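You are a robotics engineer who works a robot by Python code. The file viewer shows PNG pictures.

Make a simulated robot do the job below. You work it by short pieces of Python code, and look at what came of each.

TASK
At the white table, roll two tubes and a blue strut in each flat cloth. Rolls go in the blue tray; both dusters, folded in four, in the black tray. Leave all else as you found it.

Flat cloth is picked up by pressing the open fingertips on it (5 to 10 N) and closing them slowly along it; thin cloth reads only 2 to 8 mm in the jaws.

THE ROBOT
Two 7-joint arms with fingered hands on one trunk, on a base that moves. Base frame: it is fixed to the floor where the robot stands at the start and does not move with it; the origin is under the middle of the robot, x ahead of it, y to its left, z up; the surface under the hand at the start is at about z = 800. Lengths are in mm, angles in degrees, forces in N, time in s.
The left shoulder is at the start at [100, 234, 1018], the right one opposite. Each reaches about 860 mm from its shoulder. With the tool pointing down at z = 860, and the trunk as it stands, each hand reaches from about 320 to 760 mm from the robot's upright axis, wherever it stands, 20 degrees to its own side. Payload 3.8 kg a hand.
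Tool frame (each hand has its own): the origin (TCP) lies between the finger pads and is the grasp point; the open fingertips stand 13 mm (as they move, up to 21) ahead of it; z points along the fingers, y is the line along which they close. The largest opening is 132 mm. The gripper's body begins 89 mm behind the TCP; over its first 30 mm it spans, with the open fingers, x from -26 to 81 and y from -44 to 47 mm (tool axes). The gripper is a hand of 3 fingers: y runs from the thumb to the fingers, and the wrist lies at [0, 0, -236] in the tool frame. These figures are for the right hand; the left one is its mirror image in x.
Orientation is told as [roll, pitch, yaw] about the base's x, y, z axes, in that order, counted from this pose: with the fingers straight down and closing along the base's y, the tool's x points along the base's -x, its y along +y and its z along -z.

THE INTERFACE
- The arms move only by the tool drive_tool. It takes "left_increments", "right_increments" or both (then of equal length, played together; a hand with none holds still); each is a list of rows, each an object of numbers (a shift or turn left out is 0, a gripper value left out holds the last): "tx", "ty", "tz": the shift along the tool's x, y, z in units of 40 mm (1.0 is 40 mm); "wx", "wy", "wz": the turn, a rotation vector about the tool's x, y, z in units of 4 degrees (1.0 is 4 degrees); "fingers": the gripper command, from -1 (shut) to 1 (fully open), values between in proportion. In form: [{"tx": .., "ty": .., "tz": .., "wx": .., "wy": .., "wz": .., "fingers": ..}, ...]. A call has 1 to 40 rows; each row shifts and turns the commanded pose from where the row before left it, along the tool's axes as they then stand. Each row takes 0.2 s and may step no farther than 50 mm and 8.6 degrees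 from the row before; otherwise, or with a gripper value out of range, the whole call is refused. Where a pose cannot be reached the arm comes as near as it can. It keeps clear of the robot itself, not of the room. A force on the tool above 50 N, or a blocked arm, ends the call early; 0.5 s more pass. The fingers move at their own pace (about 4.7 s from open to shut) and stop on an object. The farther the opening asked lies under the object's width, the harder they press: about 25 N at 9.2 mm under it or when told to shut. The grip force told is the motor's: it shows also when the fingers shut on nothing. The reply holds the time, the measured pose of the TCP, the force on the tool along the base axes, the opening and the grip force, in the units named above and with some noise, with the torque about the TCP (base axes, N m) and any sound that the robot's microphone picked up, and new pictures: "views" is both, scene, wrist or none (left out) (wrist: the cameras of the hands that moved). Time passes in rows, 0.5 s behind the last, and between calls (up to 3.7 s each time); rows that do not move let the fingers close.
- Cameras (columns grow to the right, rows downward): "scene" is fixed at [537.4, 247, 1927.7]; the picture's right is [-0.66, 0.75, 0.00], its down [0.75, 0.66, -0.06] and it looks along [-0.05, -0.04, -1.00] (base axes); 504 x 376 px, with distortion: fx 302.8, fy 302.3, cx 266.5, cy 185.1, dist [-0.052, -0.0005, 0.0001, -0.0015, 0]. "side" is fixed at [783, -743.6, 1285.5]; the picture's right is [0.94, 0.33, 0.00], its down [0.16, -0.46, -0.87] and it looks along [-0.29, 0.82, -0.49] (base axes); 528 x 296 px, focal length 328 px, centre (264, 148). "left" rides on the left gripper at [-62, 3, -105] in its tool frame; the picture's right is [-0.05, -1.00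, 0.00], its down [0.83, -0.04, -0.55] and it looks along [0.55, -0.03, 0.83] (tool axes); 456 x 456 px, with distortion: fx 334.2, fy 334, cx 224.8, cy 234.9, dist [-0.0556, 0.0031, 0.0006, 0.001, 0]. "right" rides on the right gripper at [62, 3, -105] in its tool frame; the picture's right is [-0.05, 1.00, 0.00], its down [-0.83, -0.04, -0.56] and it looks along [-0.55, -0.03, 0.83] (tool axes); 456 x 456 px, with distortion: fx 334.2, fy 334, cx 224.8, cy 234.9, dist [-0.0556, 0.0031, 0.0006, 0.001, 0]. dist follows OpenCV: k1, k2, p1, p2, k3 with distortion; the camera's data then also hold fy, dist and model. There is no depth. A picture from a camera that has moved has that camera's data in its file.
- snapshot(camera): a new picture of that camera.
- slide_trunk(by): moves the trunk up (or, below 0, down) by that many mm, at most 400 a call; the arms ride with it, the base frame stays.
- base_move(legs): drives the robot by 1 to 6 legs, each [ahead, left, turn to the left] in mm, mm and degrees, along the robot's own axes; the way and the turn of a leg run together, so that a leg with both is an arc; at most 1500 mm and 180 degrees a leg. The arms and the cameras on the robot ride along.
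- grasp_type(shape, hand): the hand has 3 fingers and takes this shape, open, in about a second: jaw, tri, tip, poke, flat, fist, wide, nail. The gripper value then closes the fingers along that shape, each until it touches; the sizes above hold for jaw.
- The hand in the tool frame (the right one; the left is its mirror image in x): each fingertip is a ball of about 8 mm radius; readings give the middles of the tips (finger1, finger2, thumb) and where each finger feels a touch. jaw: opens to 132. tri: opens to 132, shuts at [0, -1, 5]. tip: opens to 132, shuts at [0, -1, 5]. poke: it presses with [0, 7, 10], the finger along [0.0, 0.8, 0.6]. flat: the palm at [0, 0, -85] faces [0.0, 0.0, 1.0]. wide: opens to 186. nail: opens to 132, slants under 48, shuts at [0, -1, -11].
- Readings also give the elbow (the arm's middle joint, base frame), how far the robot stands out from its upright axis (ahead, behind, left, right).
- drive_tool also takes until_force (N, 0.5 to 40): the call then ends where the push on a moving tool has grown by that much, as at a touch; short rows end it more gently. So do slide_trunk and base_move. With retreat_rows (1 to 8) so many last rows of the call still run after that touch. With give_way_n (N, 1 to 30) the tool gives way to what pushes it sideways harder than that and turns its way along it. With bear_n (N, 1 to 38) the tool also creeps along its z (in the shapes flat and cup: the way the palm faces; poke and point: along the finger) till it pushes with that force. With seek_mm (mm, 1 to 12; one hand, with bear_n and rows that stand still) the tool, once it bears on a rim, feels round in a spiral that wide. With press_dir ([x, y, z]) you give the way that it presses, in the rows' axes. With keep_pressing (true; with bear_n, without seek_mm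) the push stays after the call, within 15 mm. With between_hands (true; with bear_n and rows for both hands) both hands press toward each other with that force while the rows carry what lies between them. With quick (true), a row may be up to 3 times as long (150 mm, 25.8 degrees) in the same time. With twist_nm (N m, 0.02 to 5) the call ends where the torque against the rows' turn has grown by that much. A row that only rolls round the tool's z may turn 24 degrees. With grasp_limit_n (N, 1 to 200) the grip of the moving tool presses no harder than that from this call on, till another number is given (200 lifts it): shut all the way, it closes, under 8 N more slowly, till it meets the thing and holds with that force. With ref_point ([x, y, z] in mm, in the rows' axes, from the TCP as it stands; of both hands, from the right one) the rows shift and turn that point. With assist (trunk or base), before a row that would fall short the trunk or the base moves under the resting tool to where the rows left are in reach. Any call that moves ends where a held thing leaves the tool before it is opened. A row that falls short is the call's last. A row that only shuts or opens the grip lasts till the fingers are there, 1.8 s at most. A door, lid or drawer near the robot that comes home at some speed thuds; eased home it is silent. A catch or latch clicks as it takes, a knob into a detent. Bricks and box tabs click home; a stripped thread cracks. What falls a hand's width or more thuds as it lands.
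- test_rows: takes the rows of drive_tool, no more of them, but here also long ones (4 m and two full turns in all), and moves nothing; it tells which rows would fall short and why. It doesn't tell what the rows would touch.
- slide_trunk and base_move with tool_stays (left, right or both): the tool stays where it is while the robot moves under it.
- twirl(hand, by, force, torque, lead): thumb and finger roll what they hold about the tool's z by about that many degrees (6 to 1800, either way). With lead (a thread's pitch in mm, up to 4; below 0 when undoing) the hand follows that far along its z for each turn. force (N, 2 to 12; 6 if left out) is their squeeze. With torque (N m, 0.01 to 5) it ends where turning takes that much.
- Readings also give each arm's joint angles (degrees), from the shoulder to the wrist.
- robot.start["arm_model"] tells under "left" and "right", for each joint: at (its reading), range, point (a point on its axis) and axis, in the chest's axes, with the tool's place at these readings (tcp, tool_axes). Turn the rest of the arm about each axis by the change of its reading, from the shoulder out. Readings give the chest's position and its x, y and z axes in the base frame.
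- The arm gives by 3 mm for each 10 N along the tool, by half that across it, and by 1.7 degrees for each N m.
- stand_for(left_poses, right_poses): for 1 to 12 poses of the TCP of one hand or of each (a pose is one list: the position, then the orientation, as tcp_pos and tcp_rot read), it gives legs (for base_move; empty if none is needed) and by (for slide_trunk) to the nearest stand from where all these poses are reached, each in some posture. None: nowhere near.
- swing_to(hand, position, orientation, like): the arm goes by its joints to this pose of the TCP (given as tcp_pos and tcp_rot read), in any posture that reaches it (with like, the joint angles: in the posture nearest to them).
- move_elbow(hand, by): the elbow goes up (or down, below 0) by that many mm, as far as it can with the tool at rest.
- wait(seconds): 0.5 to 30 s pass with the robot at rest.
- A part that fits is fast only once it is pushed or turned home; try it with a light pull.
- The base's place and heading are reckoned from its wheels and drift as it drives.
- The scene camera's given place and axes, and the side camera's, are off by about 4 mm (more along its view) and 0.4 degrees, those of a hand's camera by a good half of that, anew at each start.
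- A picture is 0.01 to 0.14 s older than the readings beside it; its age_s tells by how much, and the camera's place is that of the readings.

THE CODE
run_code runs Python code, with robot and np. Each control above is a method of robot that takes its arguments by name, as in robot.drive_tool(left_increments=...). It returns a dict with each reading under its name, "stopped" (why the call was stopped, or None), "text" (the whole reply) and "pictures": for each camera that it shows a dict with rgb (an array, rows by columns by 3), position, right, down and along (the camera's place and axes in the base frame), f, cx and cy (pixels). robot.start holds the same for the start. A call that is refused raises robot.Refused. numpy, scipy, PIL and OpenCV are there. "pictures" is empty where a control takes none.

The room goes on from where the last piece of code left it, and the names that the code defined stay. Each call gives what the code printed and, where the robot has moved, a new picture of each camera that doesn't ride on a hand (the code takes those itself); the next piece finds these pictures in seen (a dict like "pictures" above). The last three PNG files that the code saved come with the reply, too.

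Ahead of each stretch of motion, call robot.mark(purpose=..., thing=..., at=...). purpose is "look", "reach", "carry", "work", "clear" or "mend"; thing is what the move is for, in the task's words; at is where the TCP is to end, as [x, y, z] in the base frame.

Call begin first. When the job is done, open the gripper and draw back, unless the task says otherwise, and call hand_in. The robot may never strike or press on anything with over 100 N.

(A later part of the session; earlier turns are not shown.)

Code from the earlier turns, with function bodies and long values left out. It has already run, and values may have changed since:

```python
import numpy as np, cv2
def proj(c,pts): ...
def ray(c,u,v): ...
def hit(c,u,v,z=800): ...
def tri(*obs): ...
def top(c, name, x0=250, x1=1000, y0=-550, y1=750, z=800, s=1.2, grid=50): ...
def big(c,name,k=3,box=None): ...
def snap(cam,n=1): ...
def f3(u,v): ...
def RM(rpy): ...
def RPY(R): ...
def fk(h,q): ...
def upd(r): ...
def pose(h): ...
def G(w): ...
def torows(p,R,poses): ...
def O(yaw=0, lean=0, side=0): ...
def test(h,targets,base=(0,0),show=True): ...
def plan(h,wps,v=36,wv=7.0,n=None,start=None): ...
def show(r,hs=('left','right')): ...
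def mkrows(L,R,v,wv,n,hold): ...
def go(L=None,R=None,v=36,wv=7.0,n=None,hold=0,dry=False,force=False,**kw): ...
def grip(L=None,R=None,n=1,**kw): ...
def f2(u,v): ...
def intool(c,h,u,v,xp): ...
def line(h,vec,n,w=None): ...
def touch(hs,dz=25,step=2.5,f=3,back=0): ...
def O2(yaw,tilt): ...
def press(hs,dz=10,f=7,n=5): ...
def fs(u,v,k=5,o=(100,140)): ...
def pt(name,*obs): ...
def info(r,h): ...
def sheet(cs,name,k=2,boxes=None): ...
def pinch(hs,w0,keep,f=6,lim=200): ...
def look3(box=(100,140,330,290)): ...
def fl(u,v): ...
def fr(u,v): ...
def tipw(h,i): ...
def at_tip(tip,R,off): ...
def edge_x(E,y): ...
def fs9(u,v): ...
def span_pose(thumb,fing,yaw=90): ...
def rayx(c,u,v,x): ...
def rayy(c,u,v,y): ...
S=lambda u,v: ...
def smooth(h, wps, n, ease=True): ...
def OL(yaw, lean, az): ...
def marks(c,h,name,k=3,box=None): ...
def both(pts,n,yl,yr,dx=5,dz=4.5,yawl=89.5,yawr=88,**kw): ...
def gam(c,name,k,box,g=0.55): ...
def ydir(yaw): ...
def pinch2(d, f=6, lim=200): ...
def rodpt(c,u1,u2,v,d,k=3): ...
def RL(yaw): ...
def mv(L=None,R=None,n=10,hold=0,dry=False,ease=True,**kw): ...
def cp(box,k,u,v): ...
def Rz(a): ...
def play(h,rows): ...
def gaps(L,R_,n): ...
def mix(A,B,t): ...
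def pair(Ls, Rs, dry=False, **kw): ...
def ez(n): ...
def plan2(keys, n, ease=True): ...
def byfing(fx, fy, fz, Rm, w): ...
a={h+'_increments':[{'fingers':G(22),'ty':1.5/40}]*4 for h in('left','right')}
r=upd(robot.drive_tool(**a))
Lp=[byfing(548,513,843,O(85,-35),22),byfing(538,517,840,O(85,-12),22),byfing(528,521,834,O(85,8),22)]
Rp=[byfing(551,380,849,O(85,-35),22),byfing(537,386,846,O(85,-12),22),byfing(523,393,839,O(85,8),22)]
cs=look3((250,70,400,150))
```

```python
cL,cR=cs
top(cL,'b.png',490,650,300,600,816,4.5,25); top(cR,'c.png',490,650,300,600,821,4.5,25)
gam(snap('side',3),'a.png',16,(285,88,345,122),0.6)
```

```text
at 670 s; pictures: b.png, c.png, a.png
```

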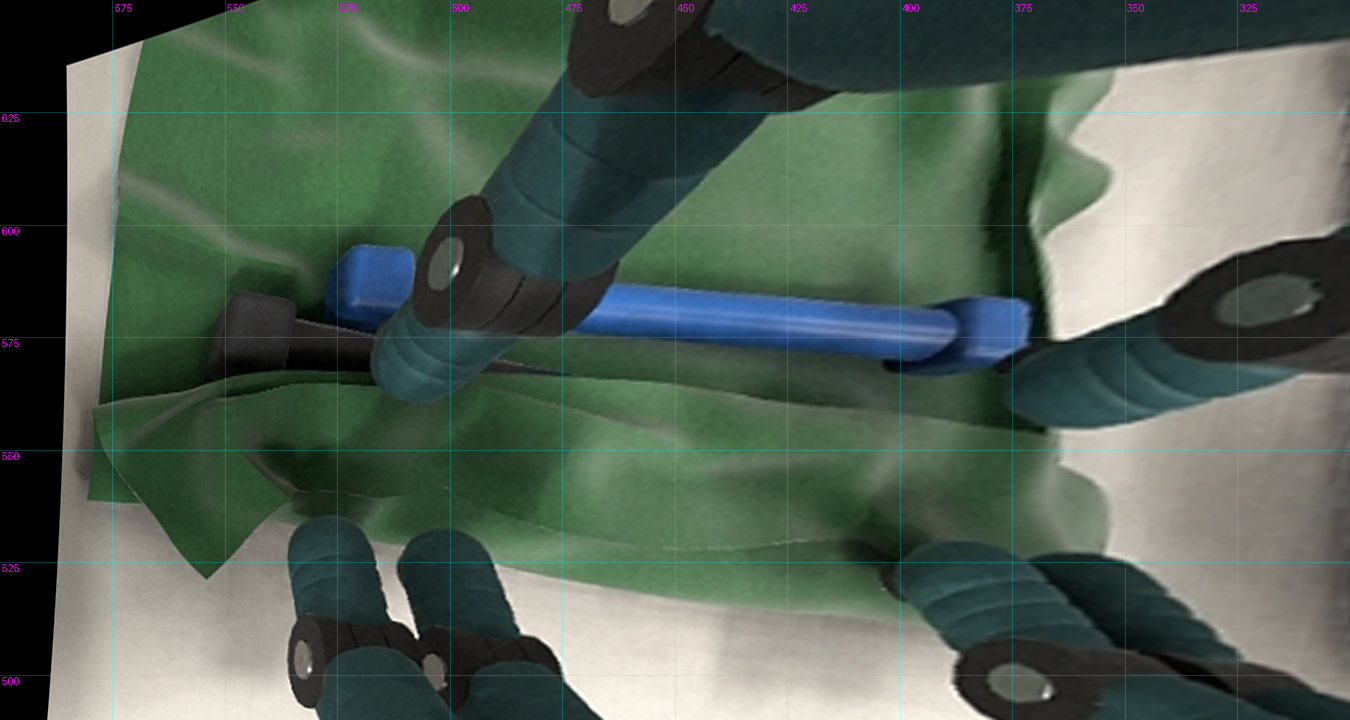

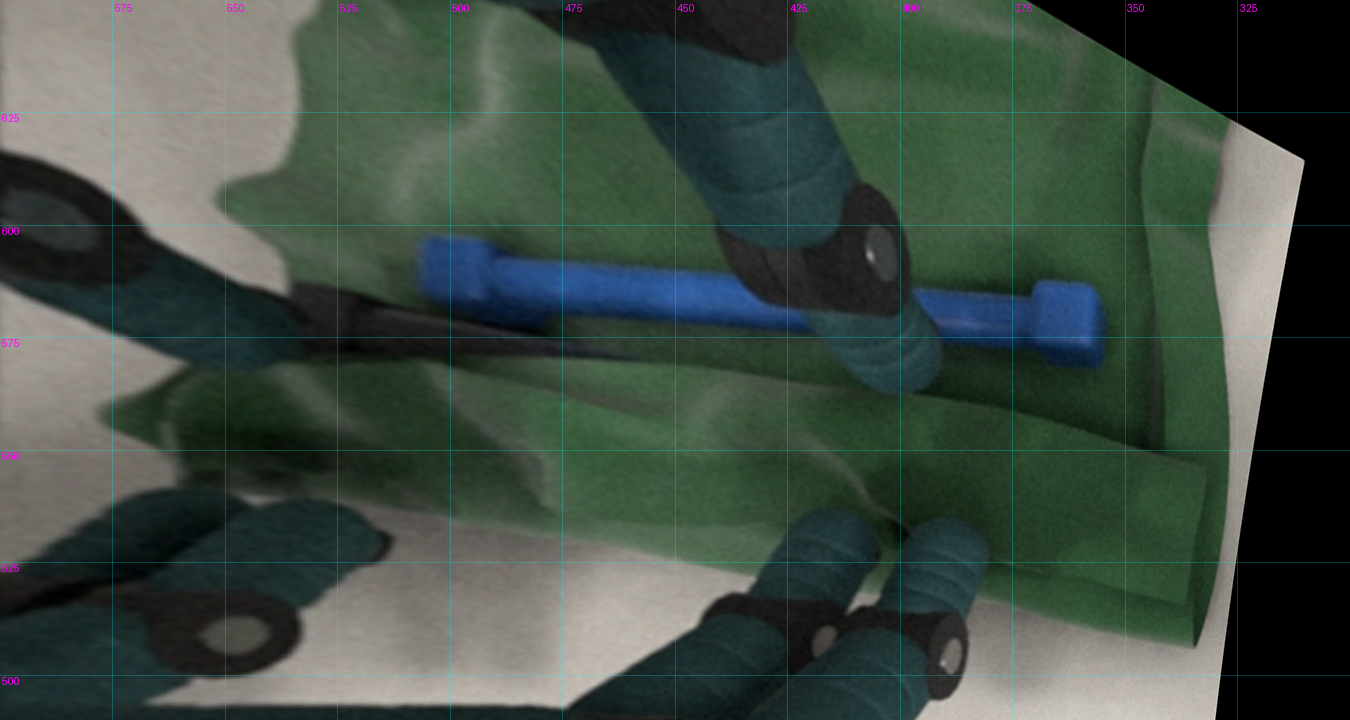

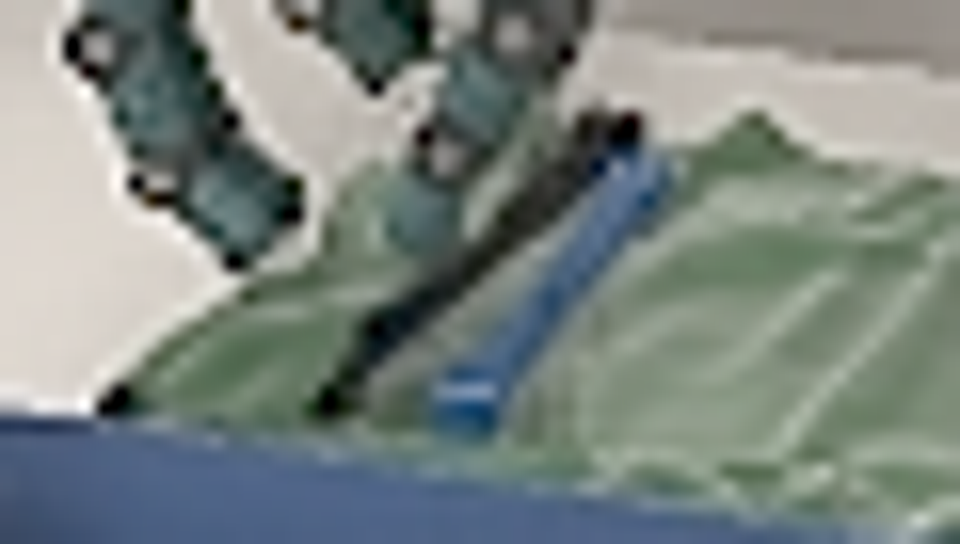

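```python
robot.mark(purpose="work",thing="green cloth, hem smoothed over the strut",at=[605,482,832])
Ol=O(83,14,-10); Or=O(83,14,10)
Lp=[byfing(524,498,832,mix(O(85,8),Ol,.7),18),byfing(526,488,825.5,Ol,18),byfing(545,486,825.3,Ol,18),byfing(566,484,825.3,Ol,18)]
Rp=[byfing(517,400,837.5,mix(O(85,8),Or,.7),18),byfing(520,406,831,Or,18),byfing(540,404,830.8,Or,18),byfing(562,402,830.8,Or,18)]
mv(L=Lp,R=Rp,n=12,dry=True)
mv(L=Lp,R=Rp,n=12)
cs=look3((270,80,370,130))
```

```text
12 [(9.2, 2.4), (9.2, 2.6)] every row is in reach
left p [582.0, 484.4, 834.0] rot [-15.3, 8.0, 83.0] F [-0.2, -0.4, 0.5] w 17.8 gf 0.0 q [150, 51, -112, 108, -79, 52, 77]
right p [578.0, 397.6, 838.3] rot [-12.4, -11.3, 83.0] F [0.2, 0.6, -0.4] w 18.9 gf 0.0 q [147, 62, -109, 114, 98, -56, -93]
  > left joints allow a turn about the tool's z of: [250.0, -110.0]
  > right joints allow a turn about the tool's z of: [270.0, -80.0]
at 673 s; pictures: scene, side, a.png, c.png
```

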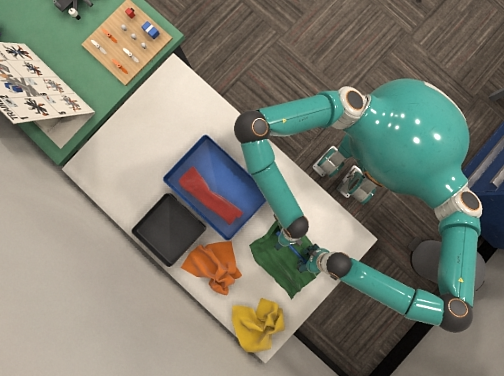

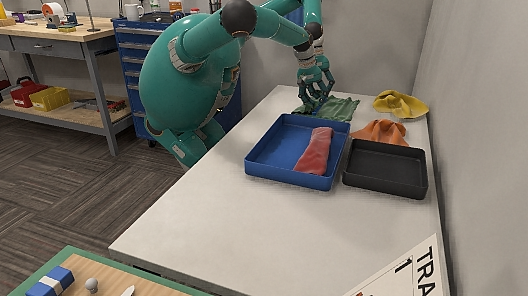

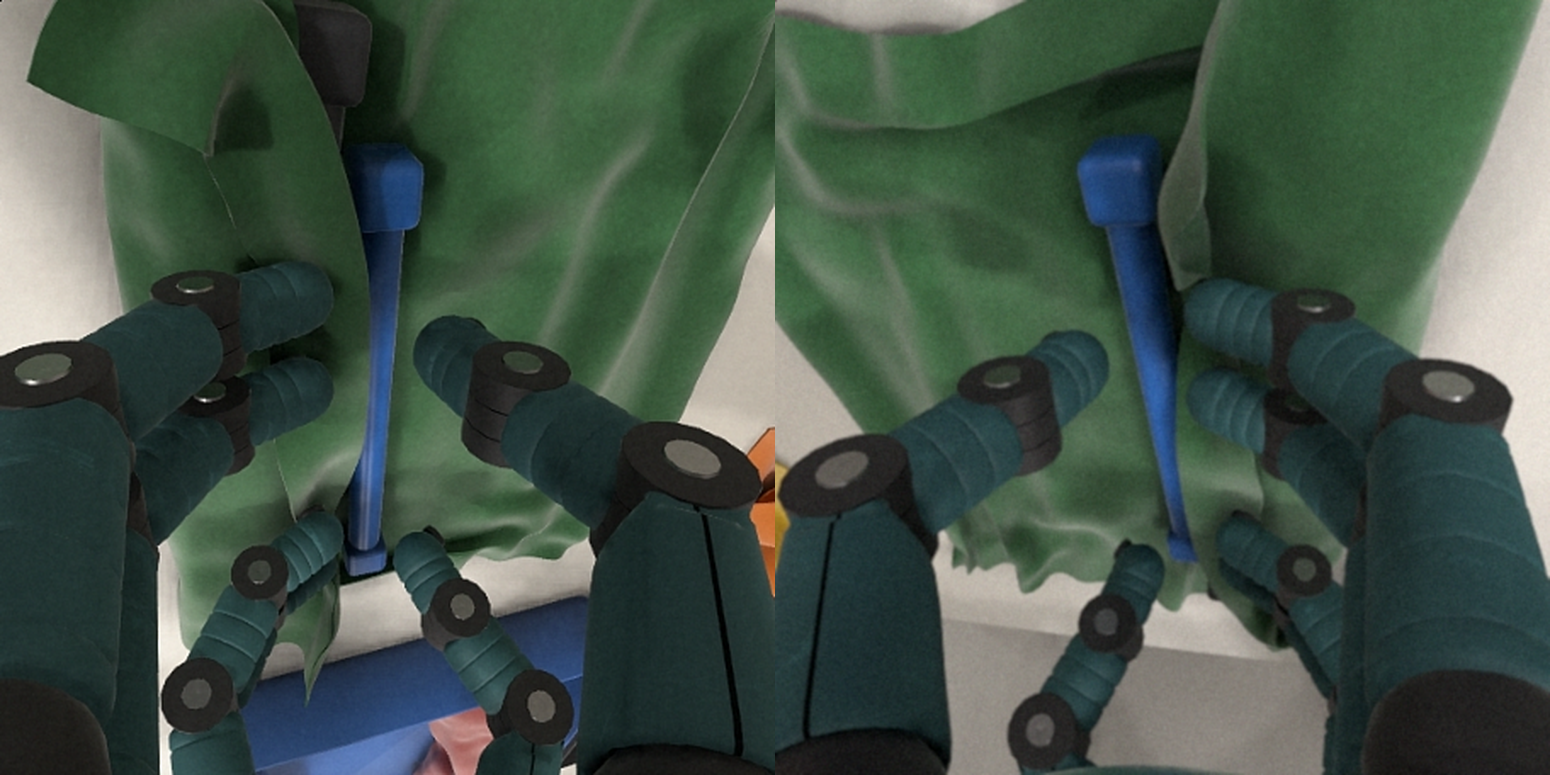

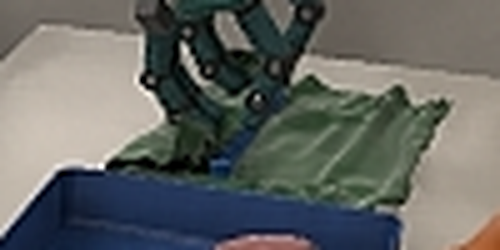

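```python
Lp=[byfing(575,483,824.3,Ol,18),byfing(597,481,824,Ol,18)]
Rp=[byfing(573,401,830.3,Or,18),byfing(595,399,830,Or,18)]
mv(L=Lp,R=Rp,n=7)
cs=look3((270,80,370,130))
```

```text
left p [612.4, 480.4, 833.7] rot [-14.9, 8.3, 83.2] F [-0.3, -0.2, 0.3] w 17.8 gf 0.1 q [147, 49, -110, 100, -76, 54, 70]
right p [611.0, 396.0, 839.0] rot [-12.8, -11.7, 83.1] F [0.2, 0.3, -0.2] w 18.9 gf 0.0 q [144, 61, -108, 107, 100, -57, -99]
  > left joints allow a turn about the tool's z of: [240.0, -120.0]
  > right joints allow a turn about the tool's z of: [290.0, -70.0]
at 675 s; pictures: scene, side, a.png, c.png
```

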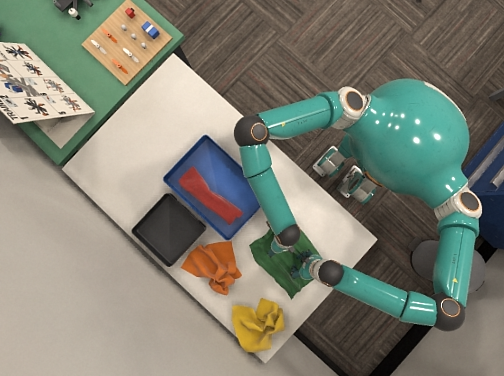

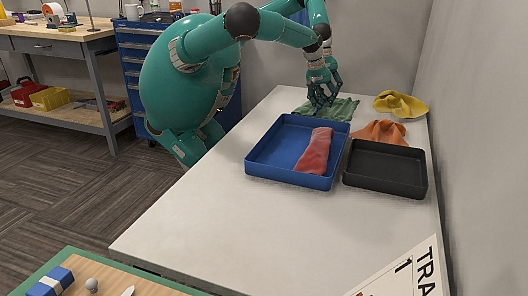

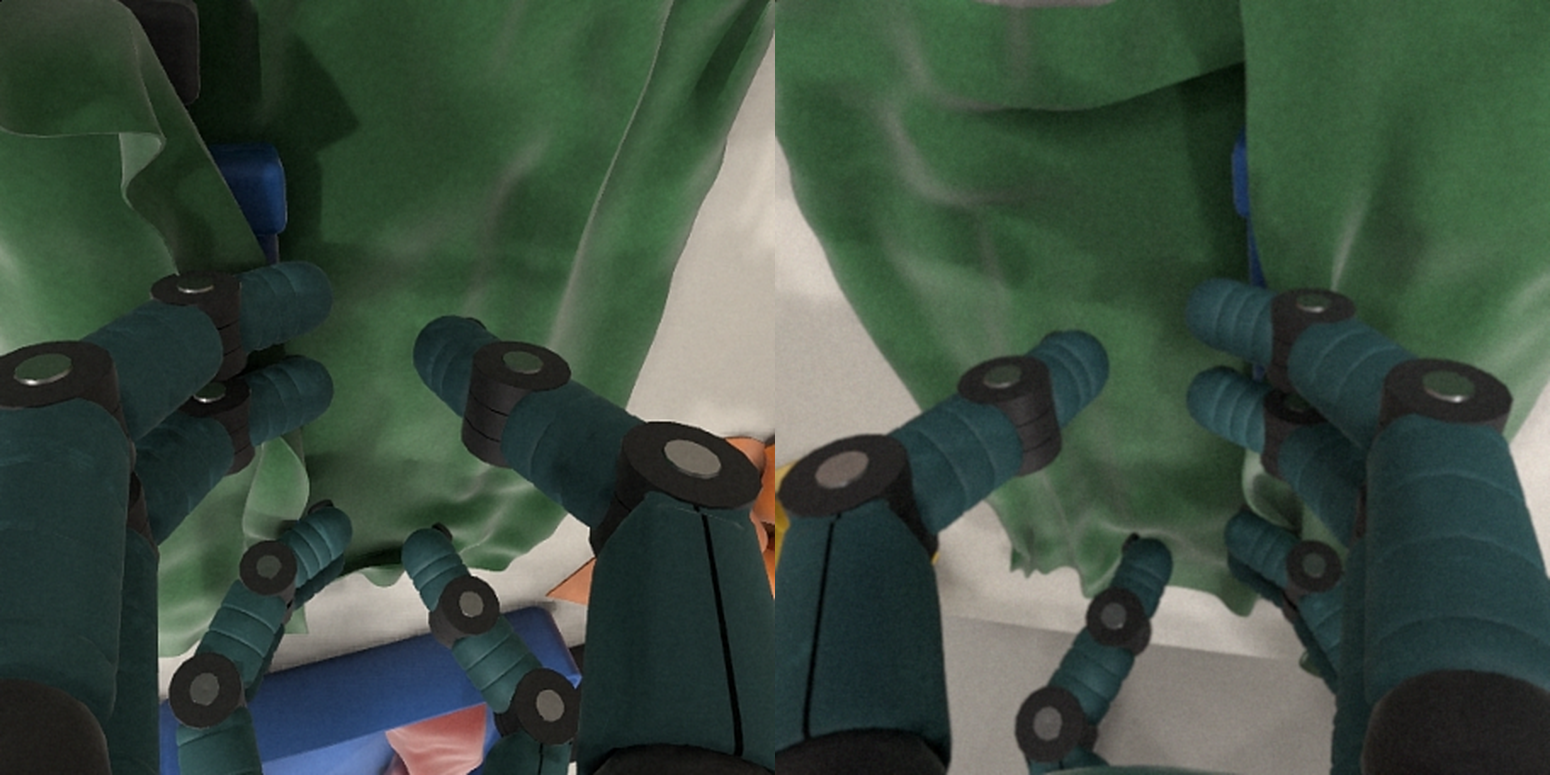

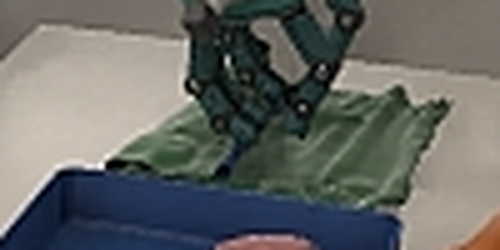

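```python
Ol=O(80,14,-4)
Lp=[byfing(600,486,845,O(82,12,-8),18),byfing(560,520,858,O(81,12,-6),18),byfing(528,543,842,Ol,18)]
Rp=[((625,393,858),O(85,8,6),32),((670,380,862),O(88,2,0),32),((692,376,850),O(88),32)]
mv(L=Lp,R=Rp,n=9)
cs=look3((270,80,370,130)); cL,cR=cs
top(cL,'b.png',490,650,340,620,818,4.5,25); top(snap('scene',3),'c.png',440,760,270,620,815,3.2)
```

```text
left p [544.0, 539.8, 851.2] rot [-14.7, 1.7, 80.3] F [0.0, -0.3, 0.5] w 17.8 gf 0.1 q [152, 60, -110, 119, -81, 61, 76]
right p [691.8, 375.8, 849.6] rot [-0.2, -0.1, 88.2] F [-0.1, 0.4, -0.6] w 32.5 gf 0.0 q [138, 44, -104, 65, 117, -81, -134]
  > left joints allow a turn about the tool's z of: [250.0, -100.0]
  > right joints allow a turn about the tool's z of: [320.0, -40.0]
at 677 s; pictures: scene, side, a.png, b.png, c.png
```

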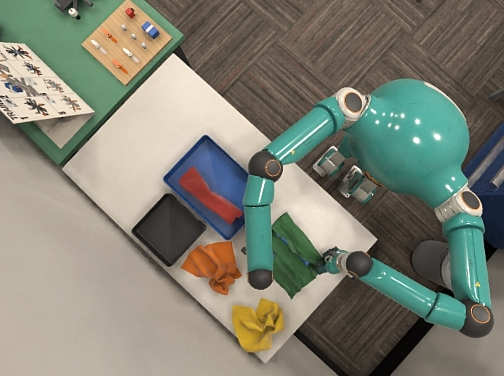

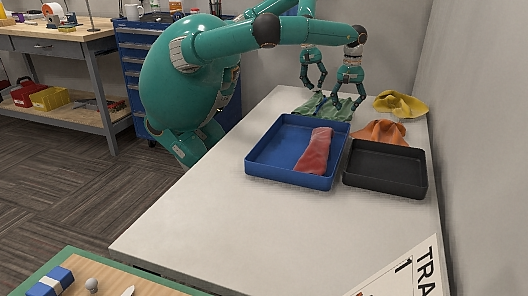

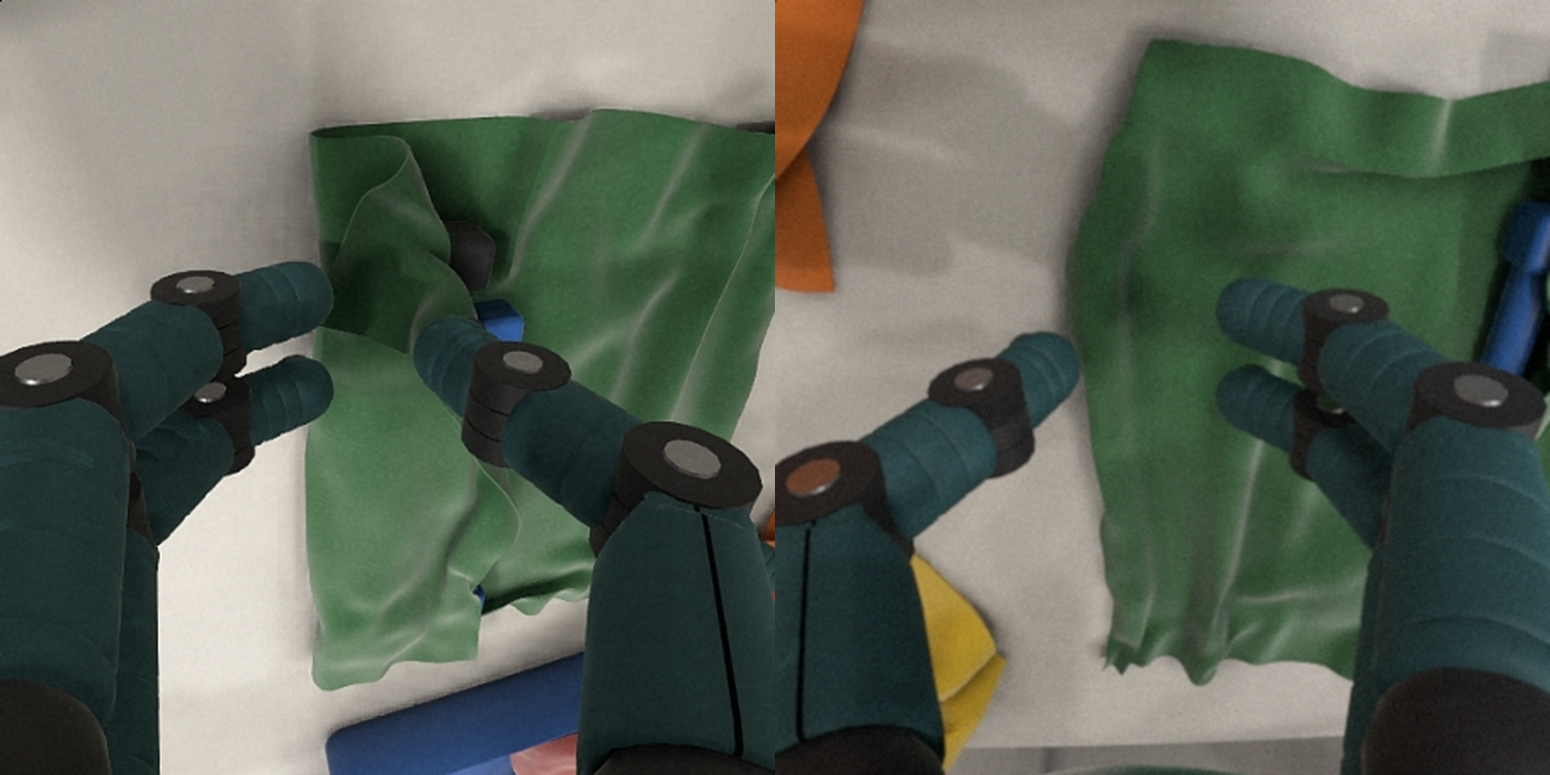

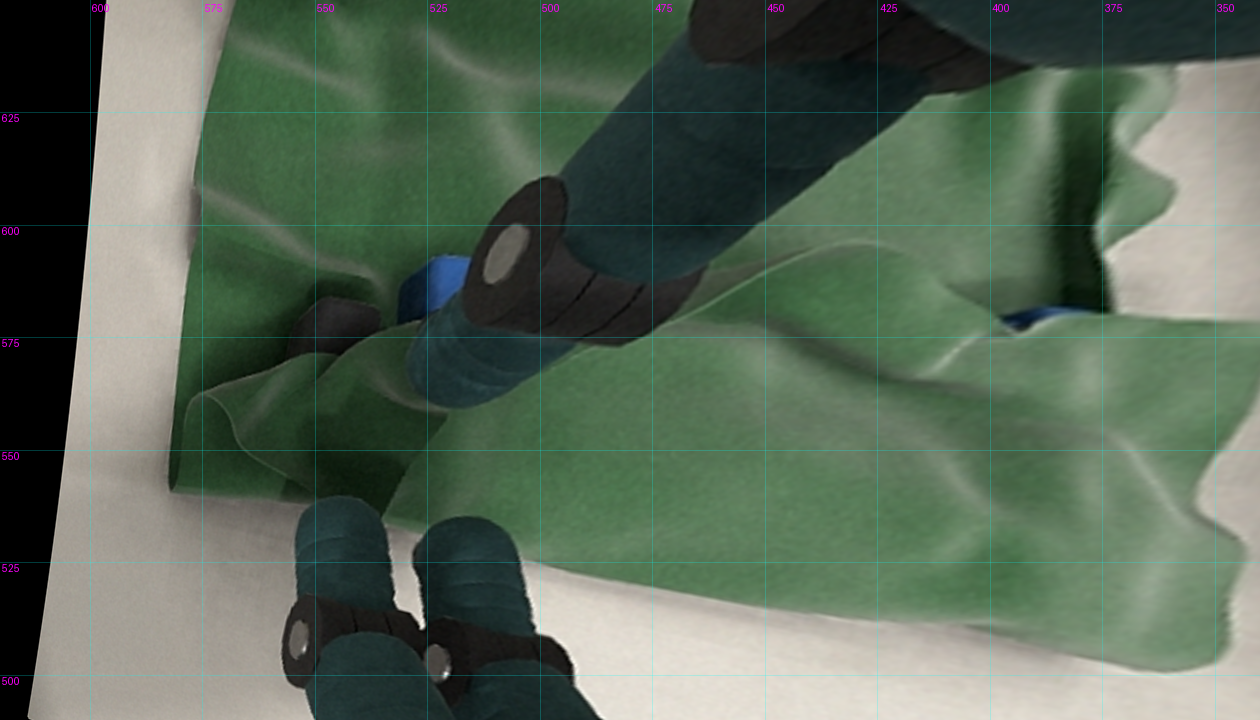

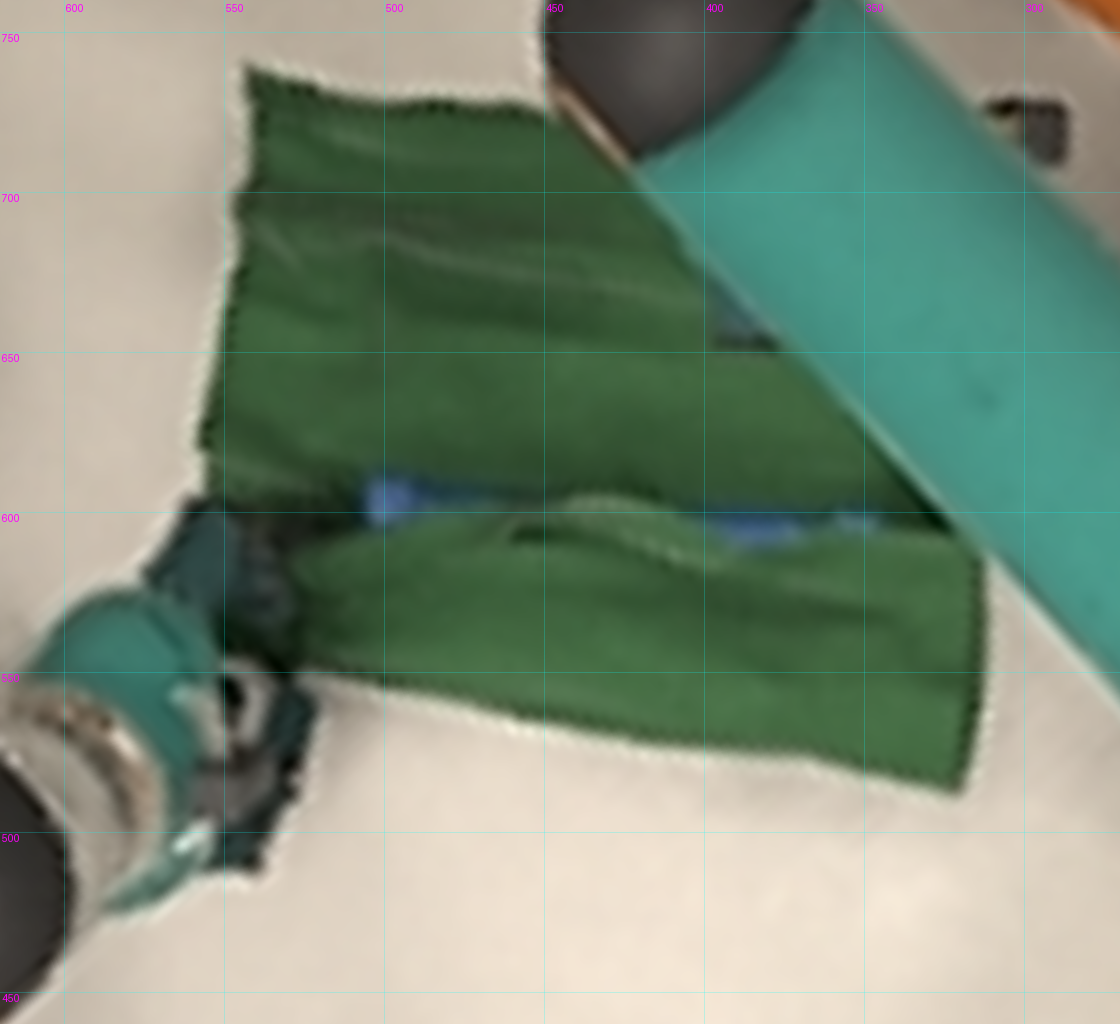

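```python
robot.mark(purpose="work",thing="green cloth, corner smoothed over the parts",at=[615,545,836])
Lp=[byfing(517,539,833,Ol,18),byfing(524,537,826.8,Ol,18),byfing(560,540,826.5,Ol,18),byfing(606,543,826.3,Ol,18)]
mv(L=Lp,n=13)
robot.mark(purpose="reach",thing="far edge of the green cloth",at=[695,515,812])
mv(L=[((635,538,852),O(83,8),32),((675,520,856),O(87,2),32),((695,514,845),O(88),32)],n=7)
cs=look3((270,80,370,130)); cL,cR=cs
top(cL,'b.png',560,760,340,600,800,4.2,25); top(cR,'c.png',560,760,290,550,805,4.2,25)
```

```text
left p [620.9, 540.9, 835.2] rot [-14.3, 1.3, 80.2] F [-0.4, -0.1, 0.2] w 17.8 gf 0.1 q [146, 55, -110, 102, -78, 61, 63]
  > left joints allow a turn about the tool's z of: [230.0, -110.0]
left p [694.7, 513.9, 845.3] rot [0.0, -0.1, 88.2] F [-0.6, -0.2, 0.7] w 31.9 gf 0.0 q [138, 35, -105, 56, -61, 81, 43]
  > left joints allow a turn about the tool's z of: [210.0, -140.0]
at 682 s; pictures: scene, side, a.png, b.png, c.png
```

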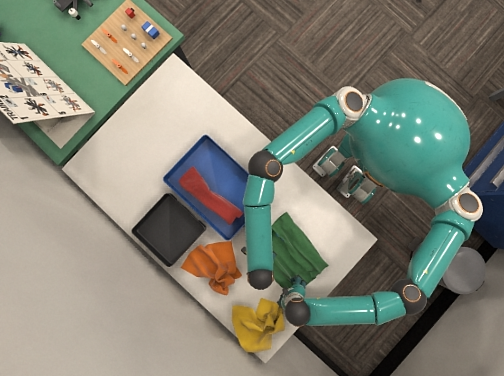

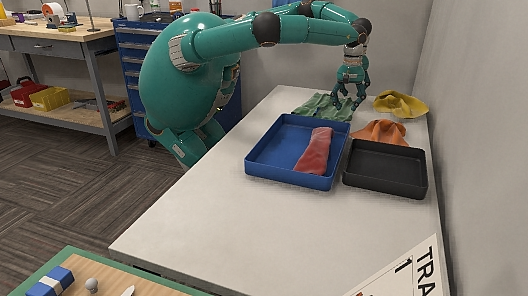

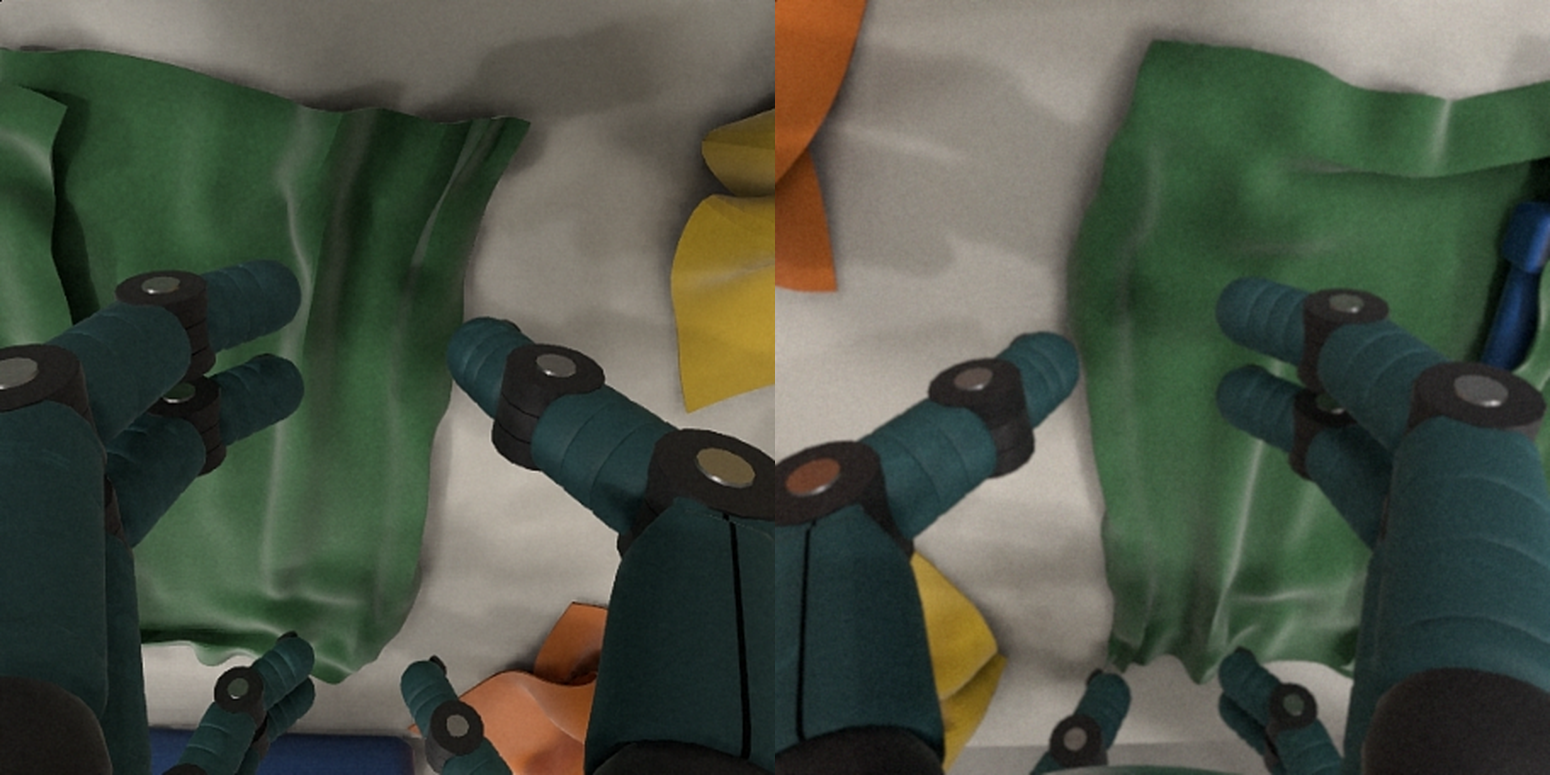

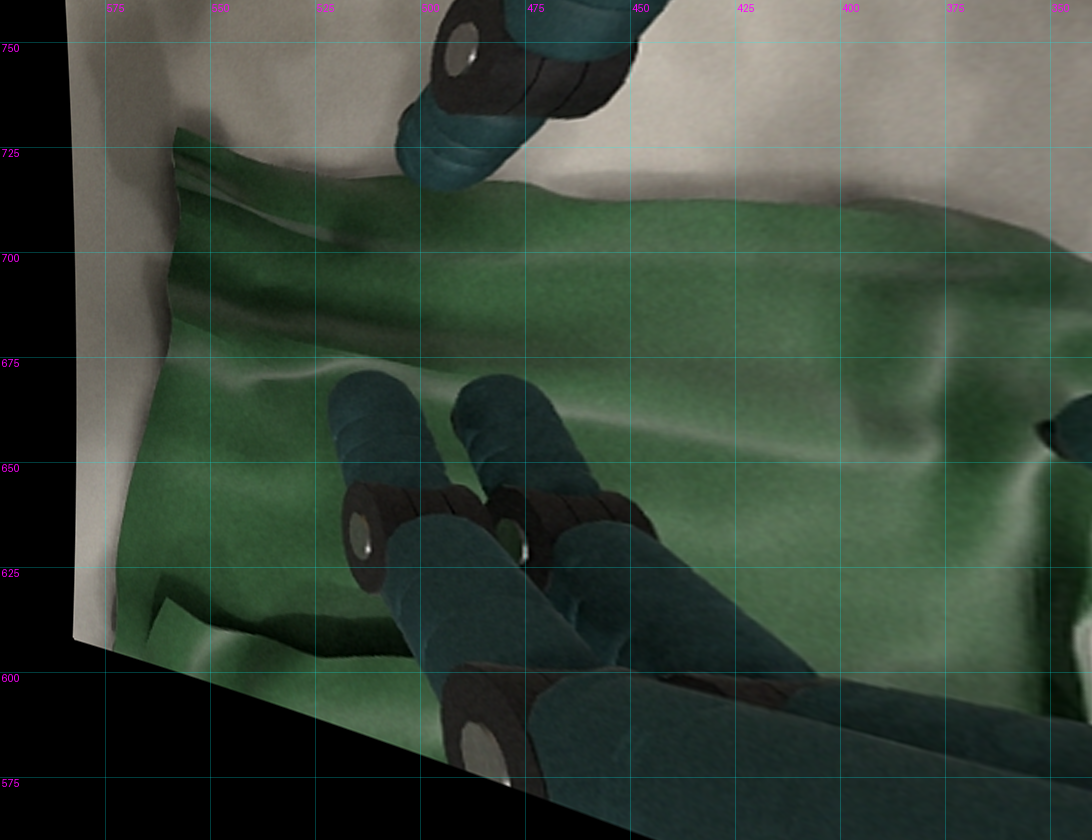

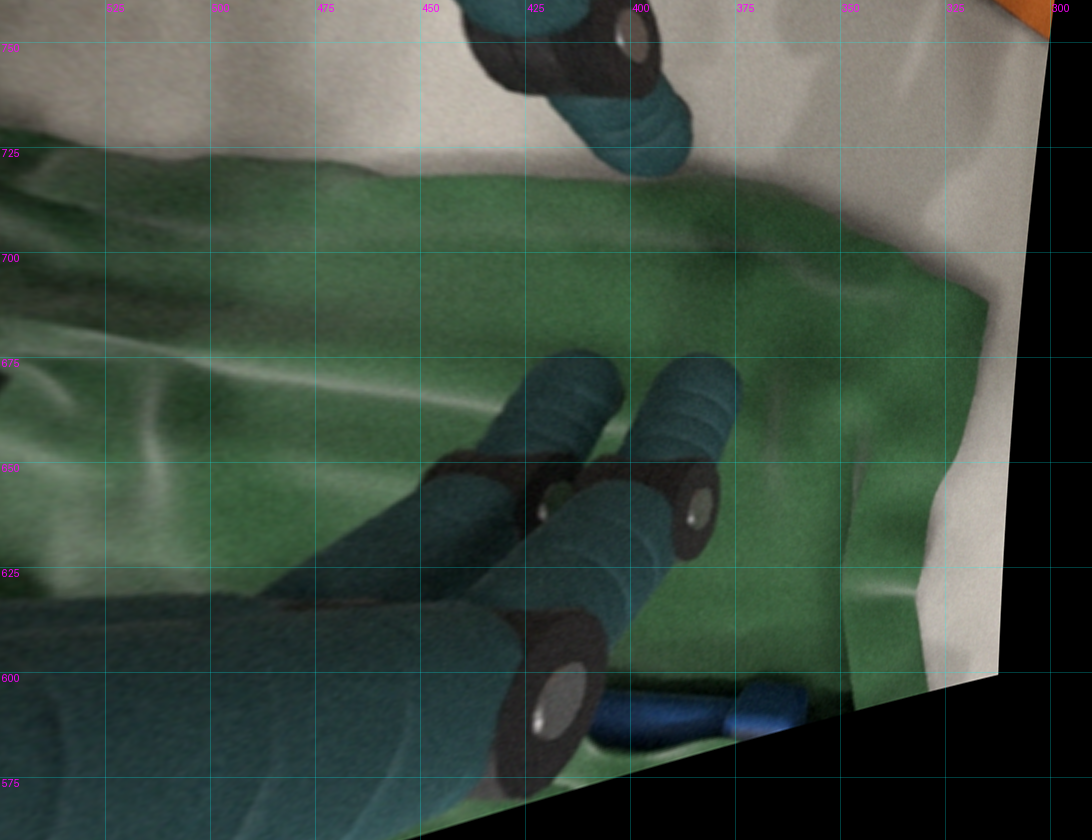

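```python
mv(L=[((689,514,817),O(88))],R=[((688,379,823),O(88))],n=5)
press(['left','right'],dz=4,f=6,n=4)
pinch2({'left':(32,+1),'right':(32,+1)})
cs=look3((270,80,370,130))
```

```text
left p [689.2, 515.2, 816.7] rot [-0.2, -0.1, 88.2] F [-0.1, -0.3, 0.9] w 31.9 gf 0.0 q [136, 36, -105, 60, -63, 78, 45]
right p [687.8, 379.1, 822.5] rot [0.2, -0.1, 88.1] F [0.3, 0.2, -0.5] w 32.5 gf 0.0 q [135, 44, -104, 66, 115, -78, -132]
  > left joints allow a turn about the tool's z of: [220.0, -140.0]
  > right joints allow a turn about the tool's z of: [320.0, -40.0]
left p [688.7, 515.0, 810.5] rot [-0.2, -0.1, 88.2] F [0.0, 0.1, 6.2] w 31.7 gf 0.0 q [135, 36, -105, 60, -63, 77, 45]
right p [688.2, 379.3, 817.7] rot [-0.1, -0.2, 88.0] F [0.4, -0.8, 6.1] w 32.1 gf 0.1 q [134, 44, -104, 66, 115, -77, -132]
  > left joints allow a turn about the tool's z of: [220.0, -140.0]
  > right joints allow a turn about the tool's z of: [320.0, -40.0]
None
None
left p [674.8, 514.7, 810.9] rot [-0.3, 0.1, 88.2] F [0.0, -1.3, 5.1] w 0.0 gf 25.0 q [136, 38, -106, 66, -64, 75, 48]
right p [673.7, 381.1, 818.2] rot [-0.1, -0.3, 88.1] F [0.7, 1.0, 4.5] w 0.0 gf 25.8 q [135, 46, -104, 72, 114, -76, -129]
  > left joints allow a turn about the tool's z of: [220.0, -130.0]
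  > right joints allow a turn about the tool's z of: [320.0, -40.0]
   tips [[-11.8, 4.3, 5.1], [12.3, 2.8, 6.3], [0.5, -6.2, 3.9]] touch None t 687.5
   tips [[12.1, 3.0, 4.9], [-12.3, 2.8, 5.2], [0.2, -6.1, 3.9]] touch None t 687.5
at 687 s; pictures: scene, side, a.png, c.png
```

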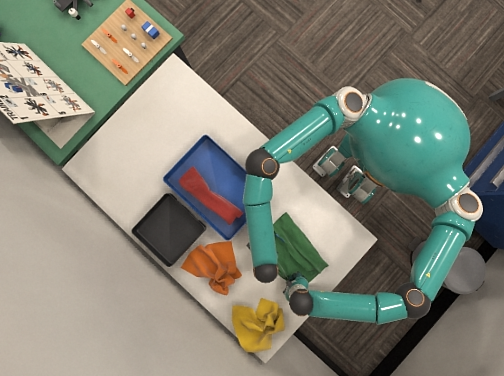

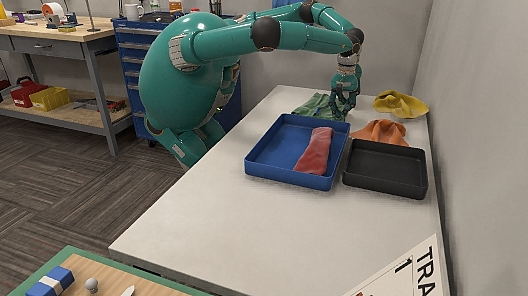

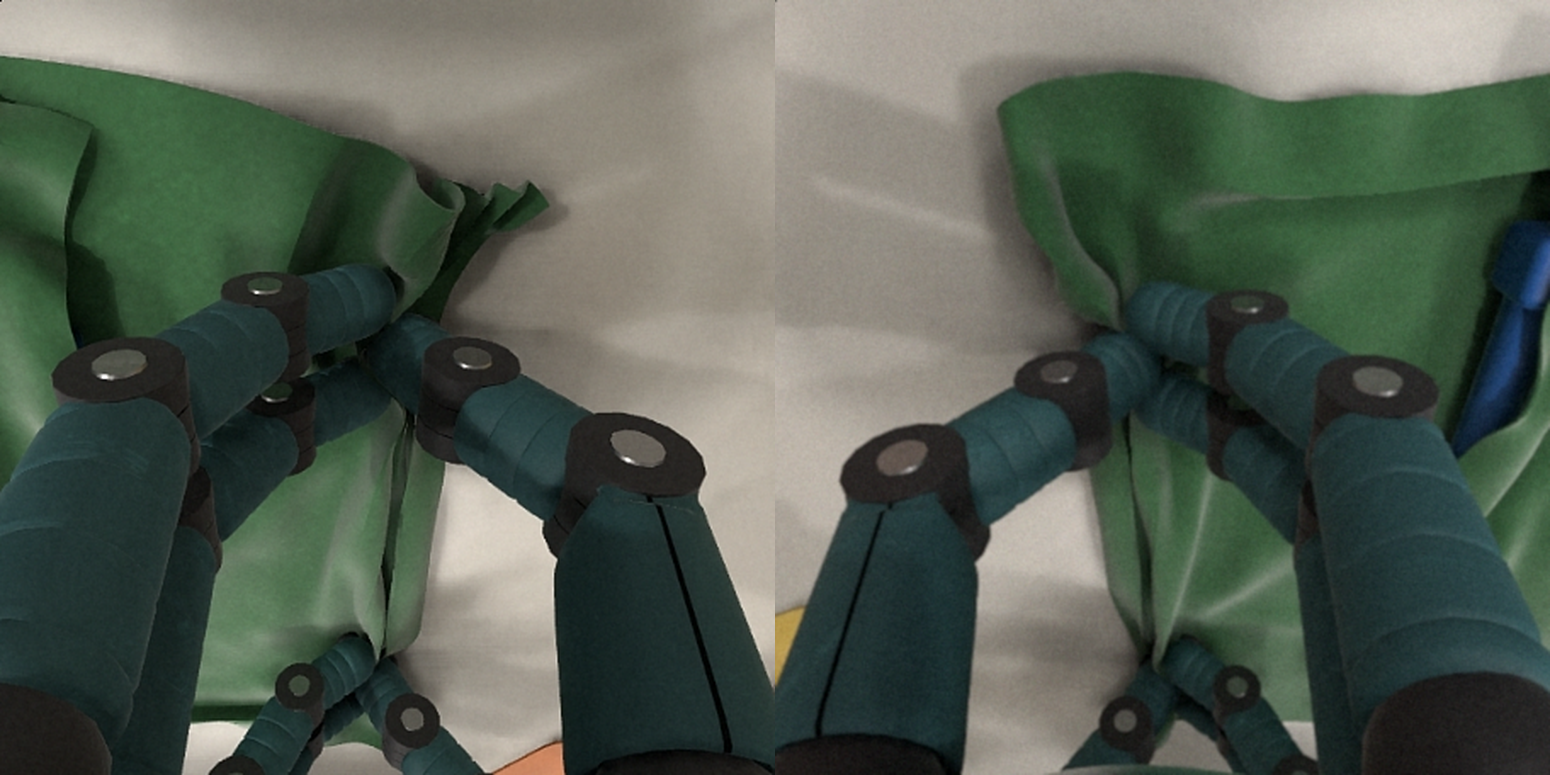

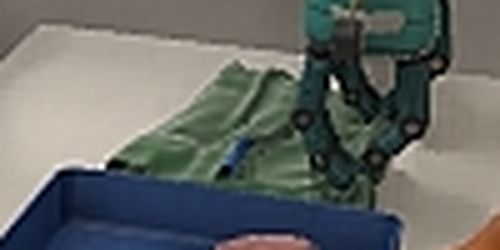

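```python
robot.mark(purpose="work",thing="green cloth, rolled over the parts",at=[500,520,815])
mv(L=[((668,513,840),O(87)),((635,514,875),O(86,4)),((592,517,891),O(85,8))],R=[((668,383,848),O(87)),((632,384,888),O(86,4)),((578,387,910),O(85,8))],n=11)
cs=look3((270,70,370,130))
```

```text
left p [592.3, 517.9, 888.1] rot [-7.7, -0.3, 85.2] F [-0.2, -0.5, 0.6] w 0.0 gf 25.1 q [149, 51, -104, 97, -68, 73, 65]
right p [578.2, 386.1, 907.2] rot [-7.4, -0.3, 84.8] F [0.6, 0.9, -0.9] w 0.0 gf 25.1 q [150, 58, -103, 102, 111, -76, -105]
  > left joints allow a turn about the tool's z of: [240.0, -120.0]
  > right joints allow a turn about the tool's z of: [280.0, -70.0]
at 692 s; pictures: scene, side, a.png, c.png
```

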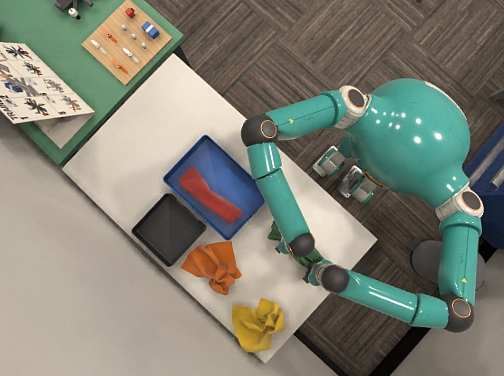

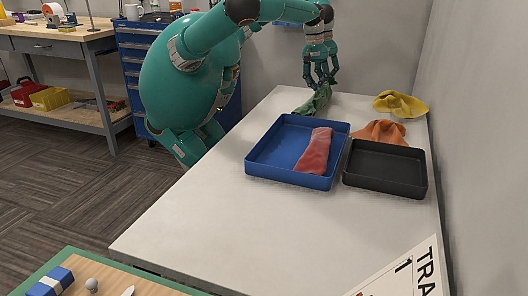

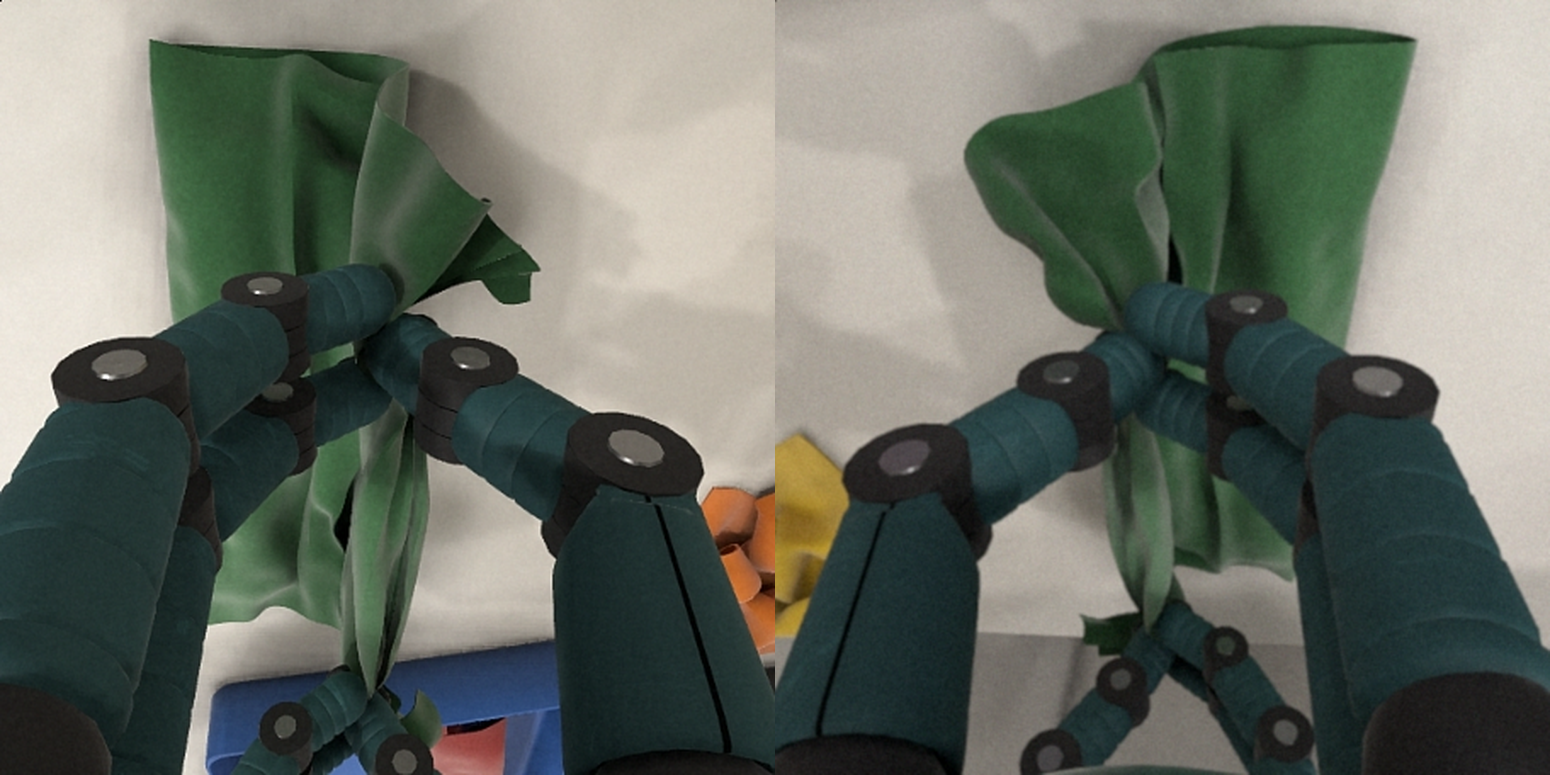

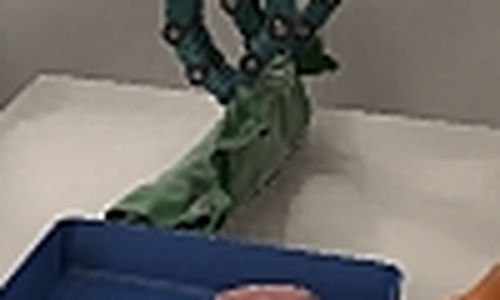

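```python
cL,cR=cs
top(cL,'b.png',480,640,320,600,812,4.5,25); top(cR,'c.png',480,640,300,580,817,4.5,25)
gam(snap('side',3),'a.png',16,(285,78,345,120),0.6)
```

```text
at 696 s; pictures: b.png, c.png, a.png
```

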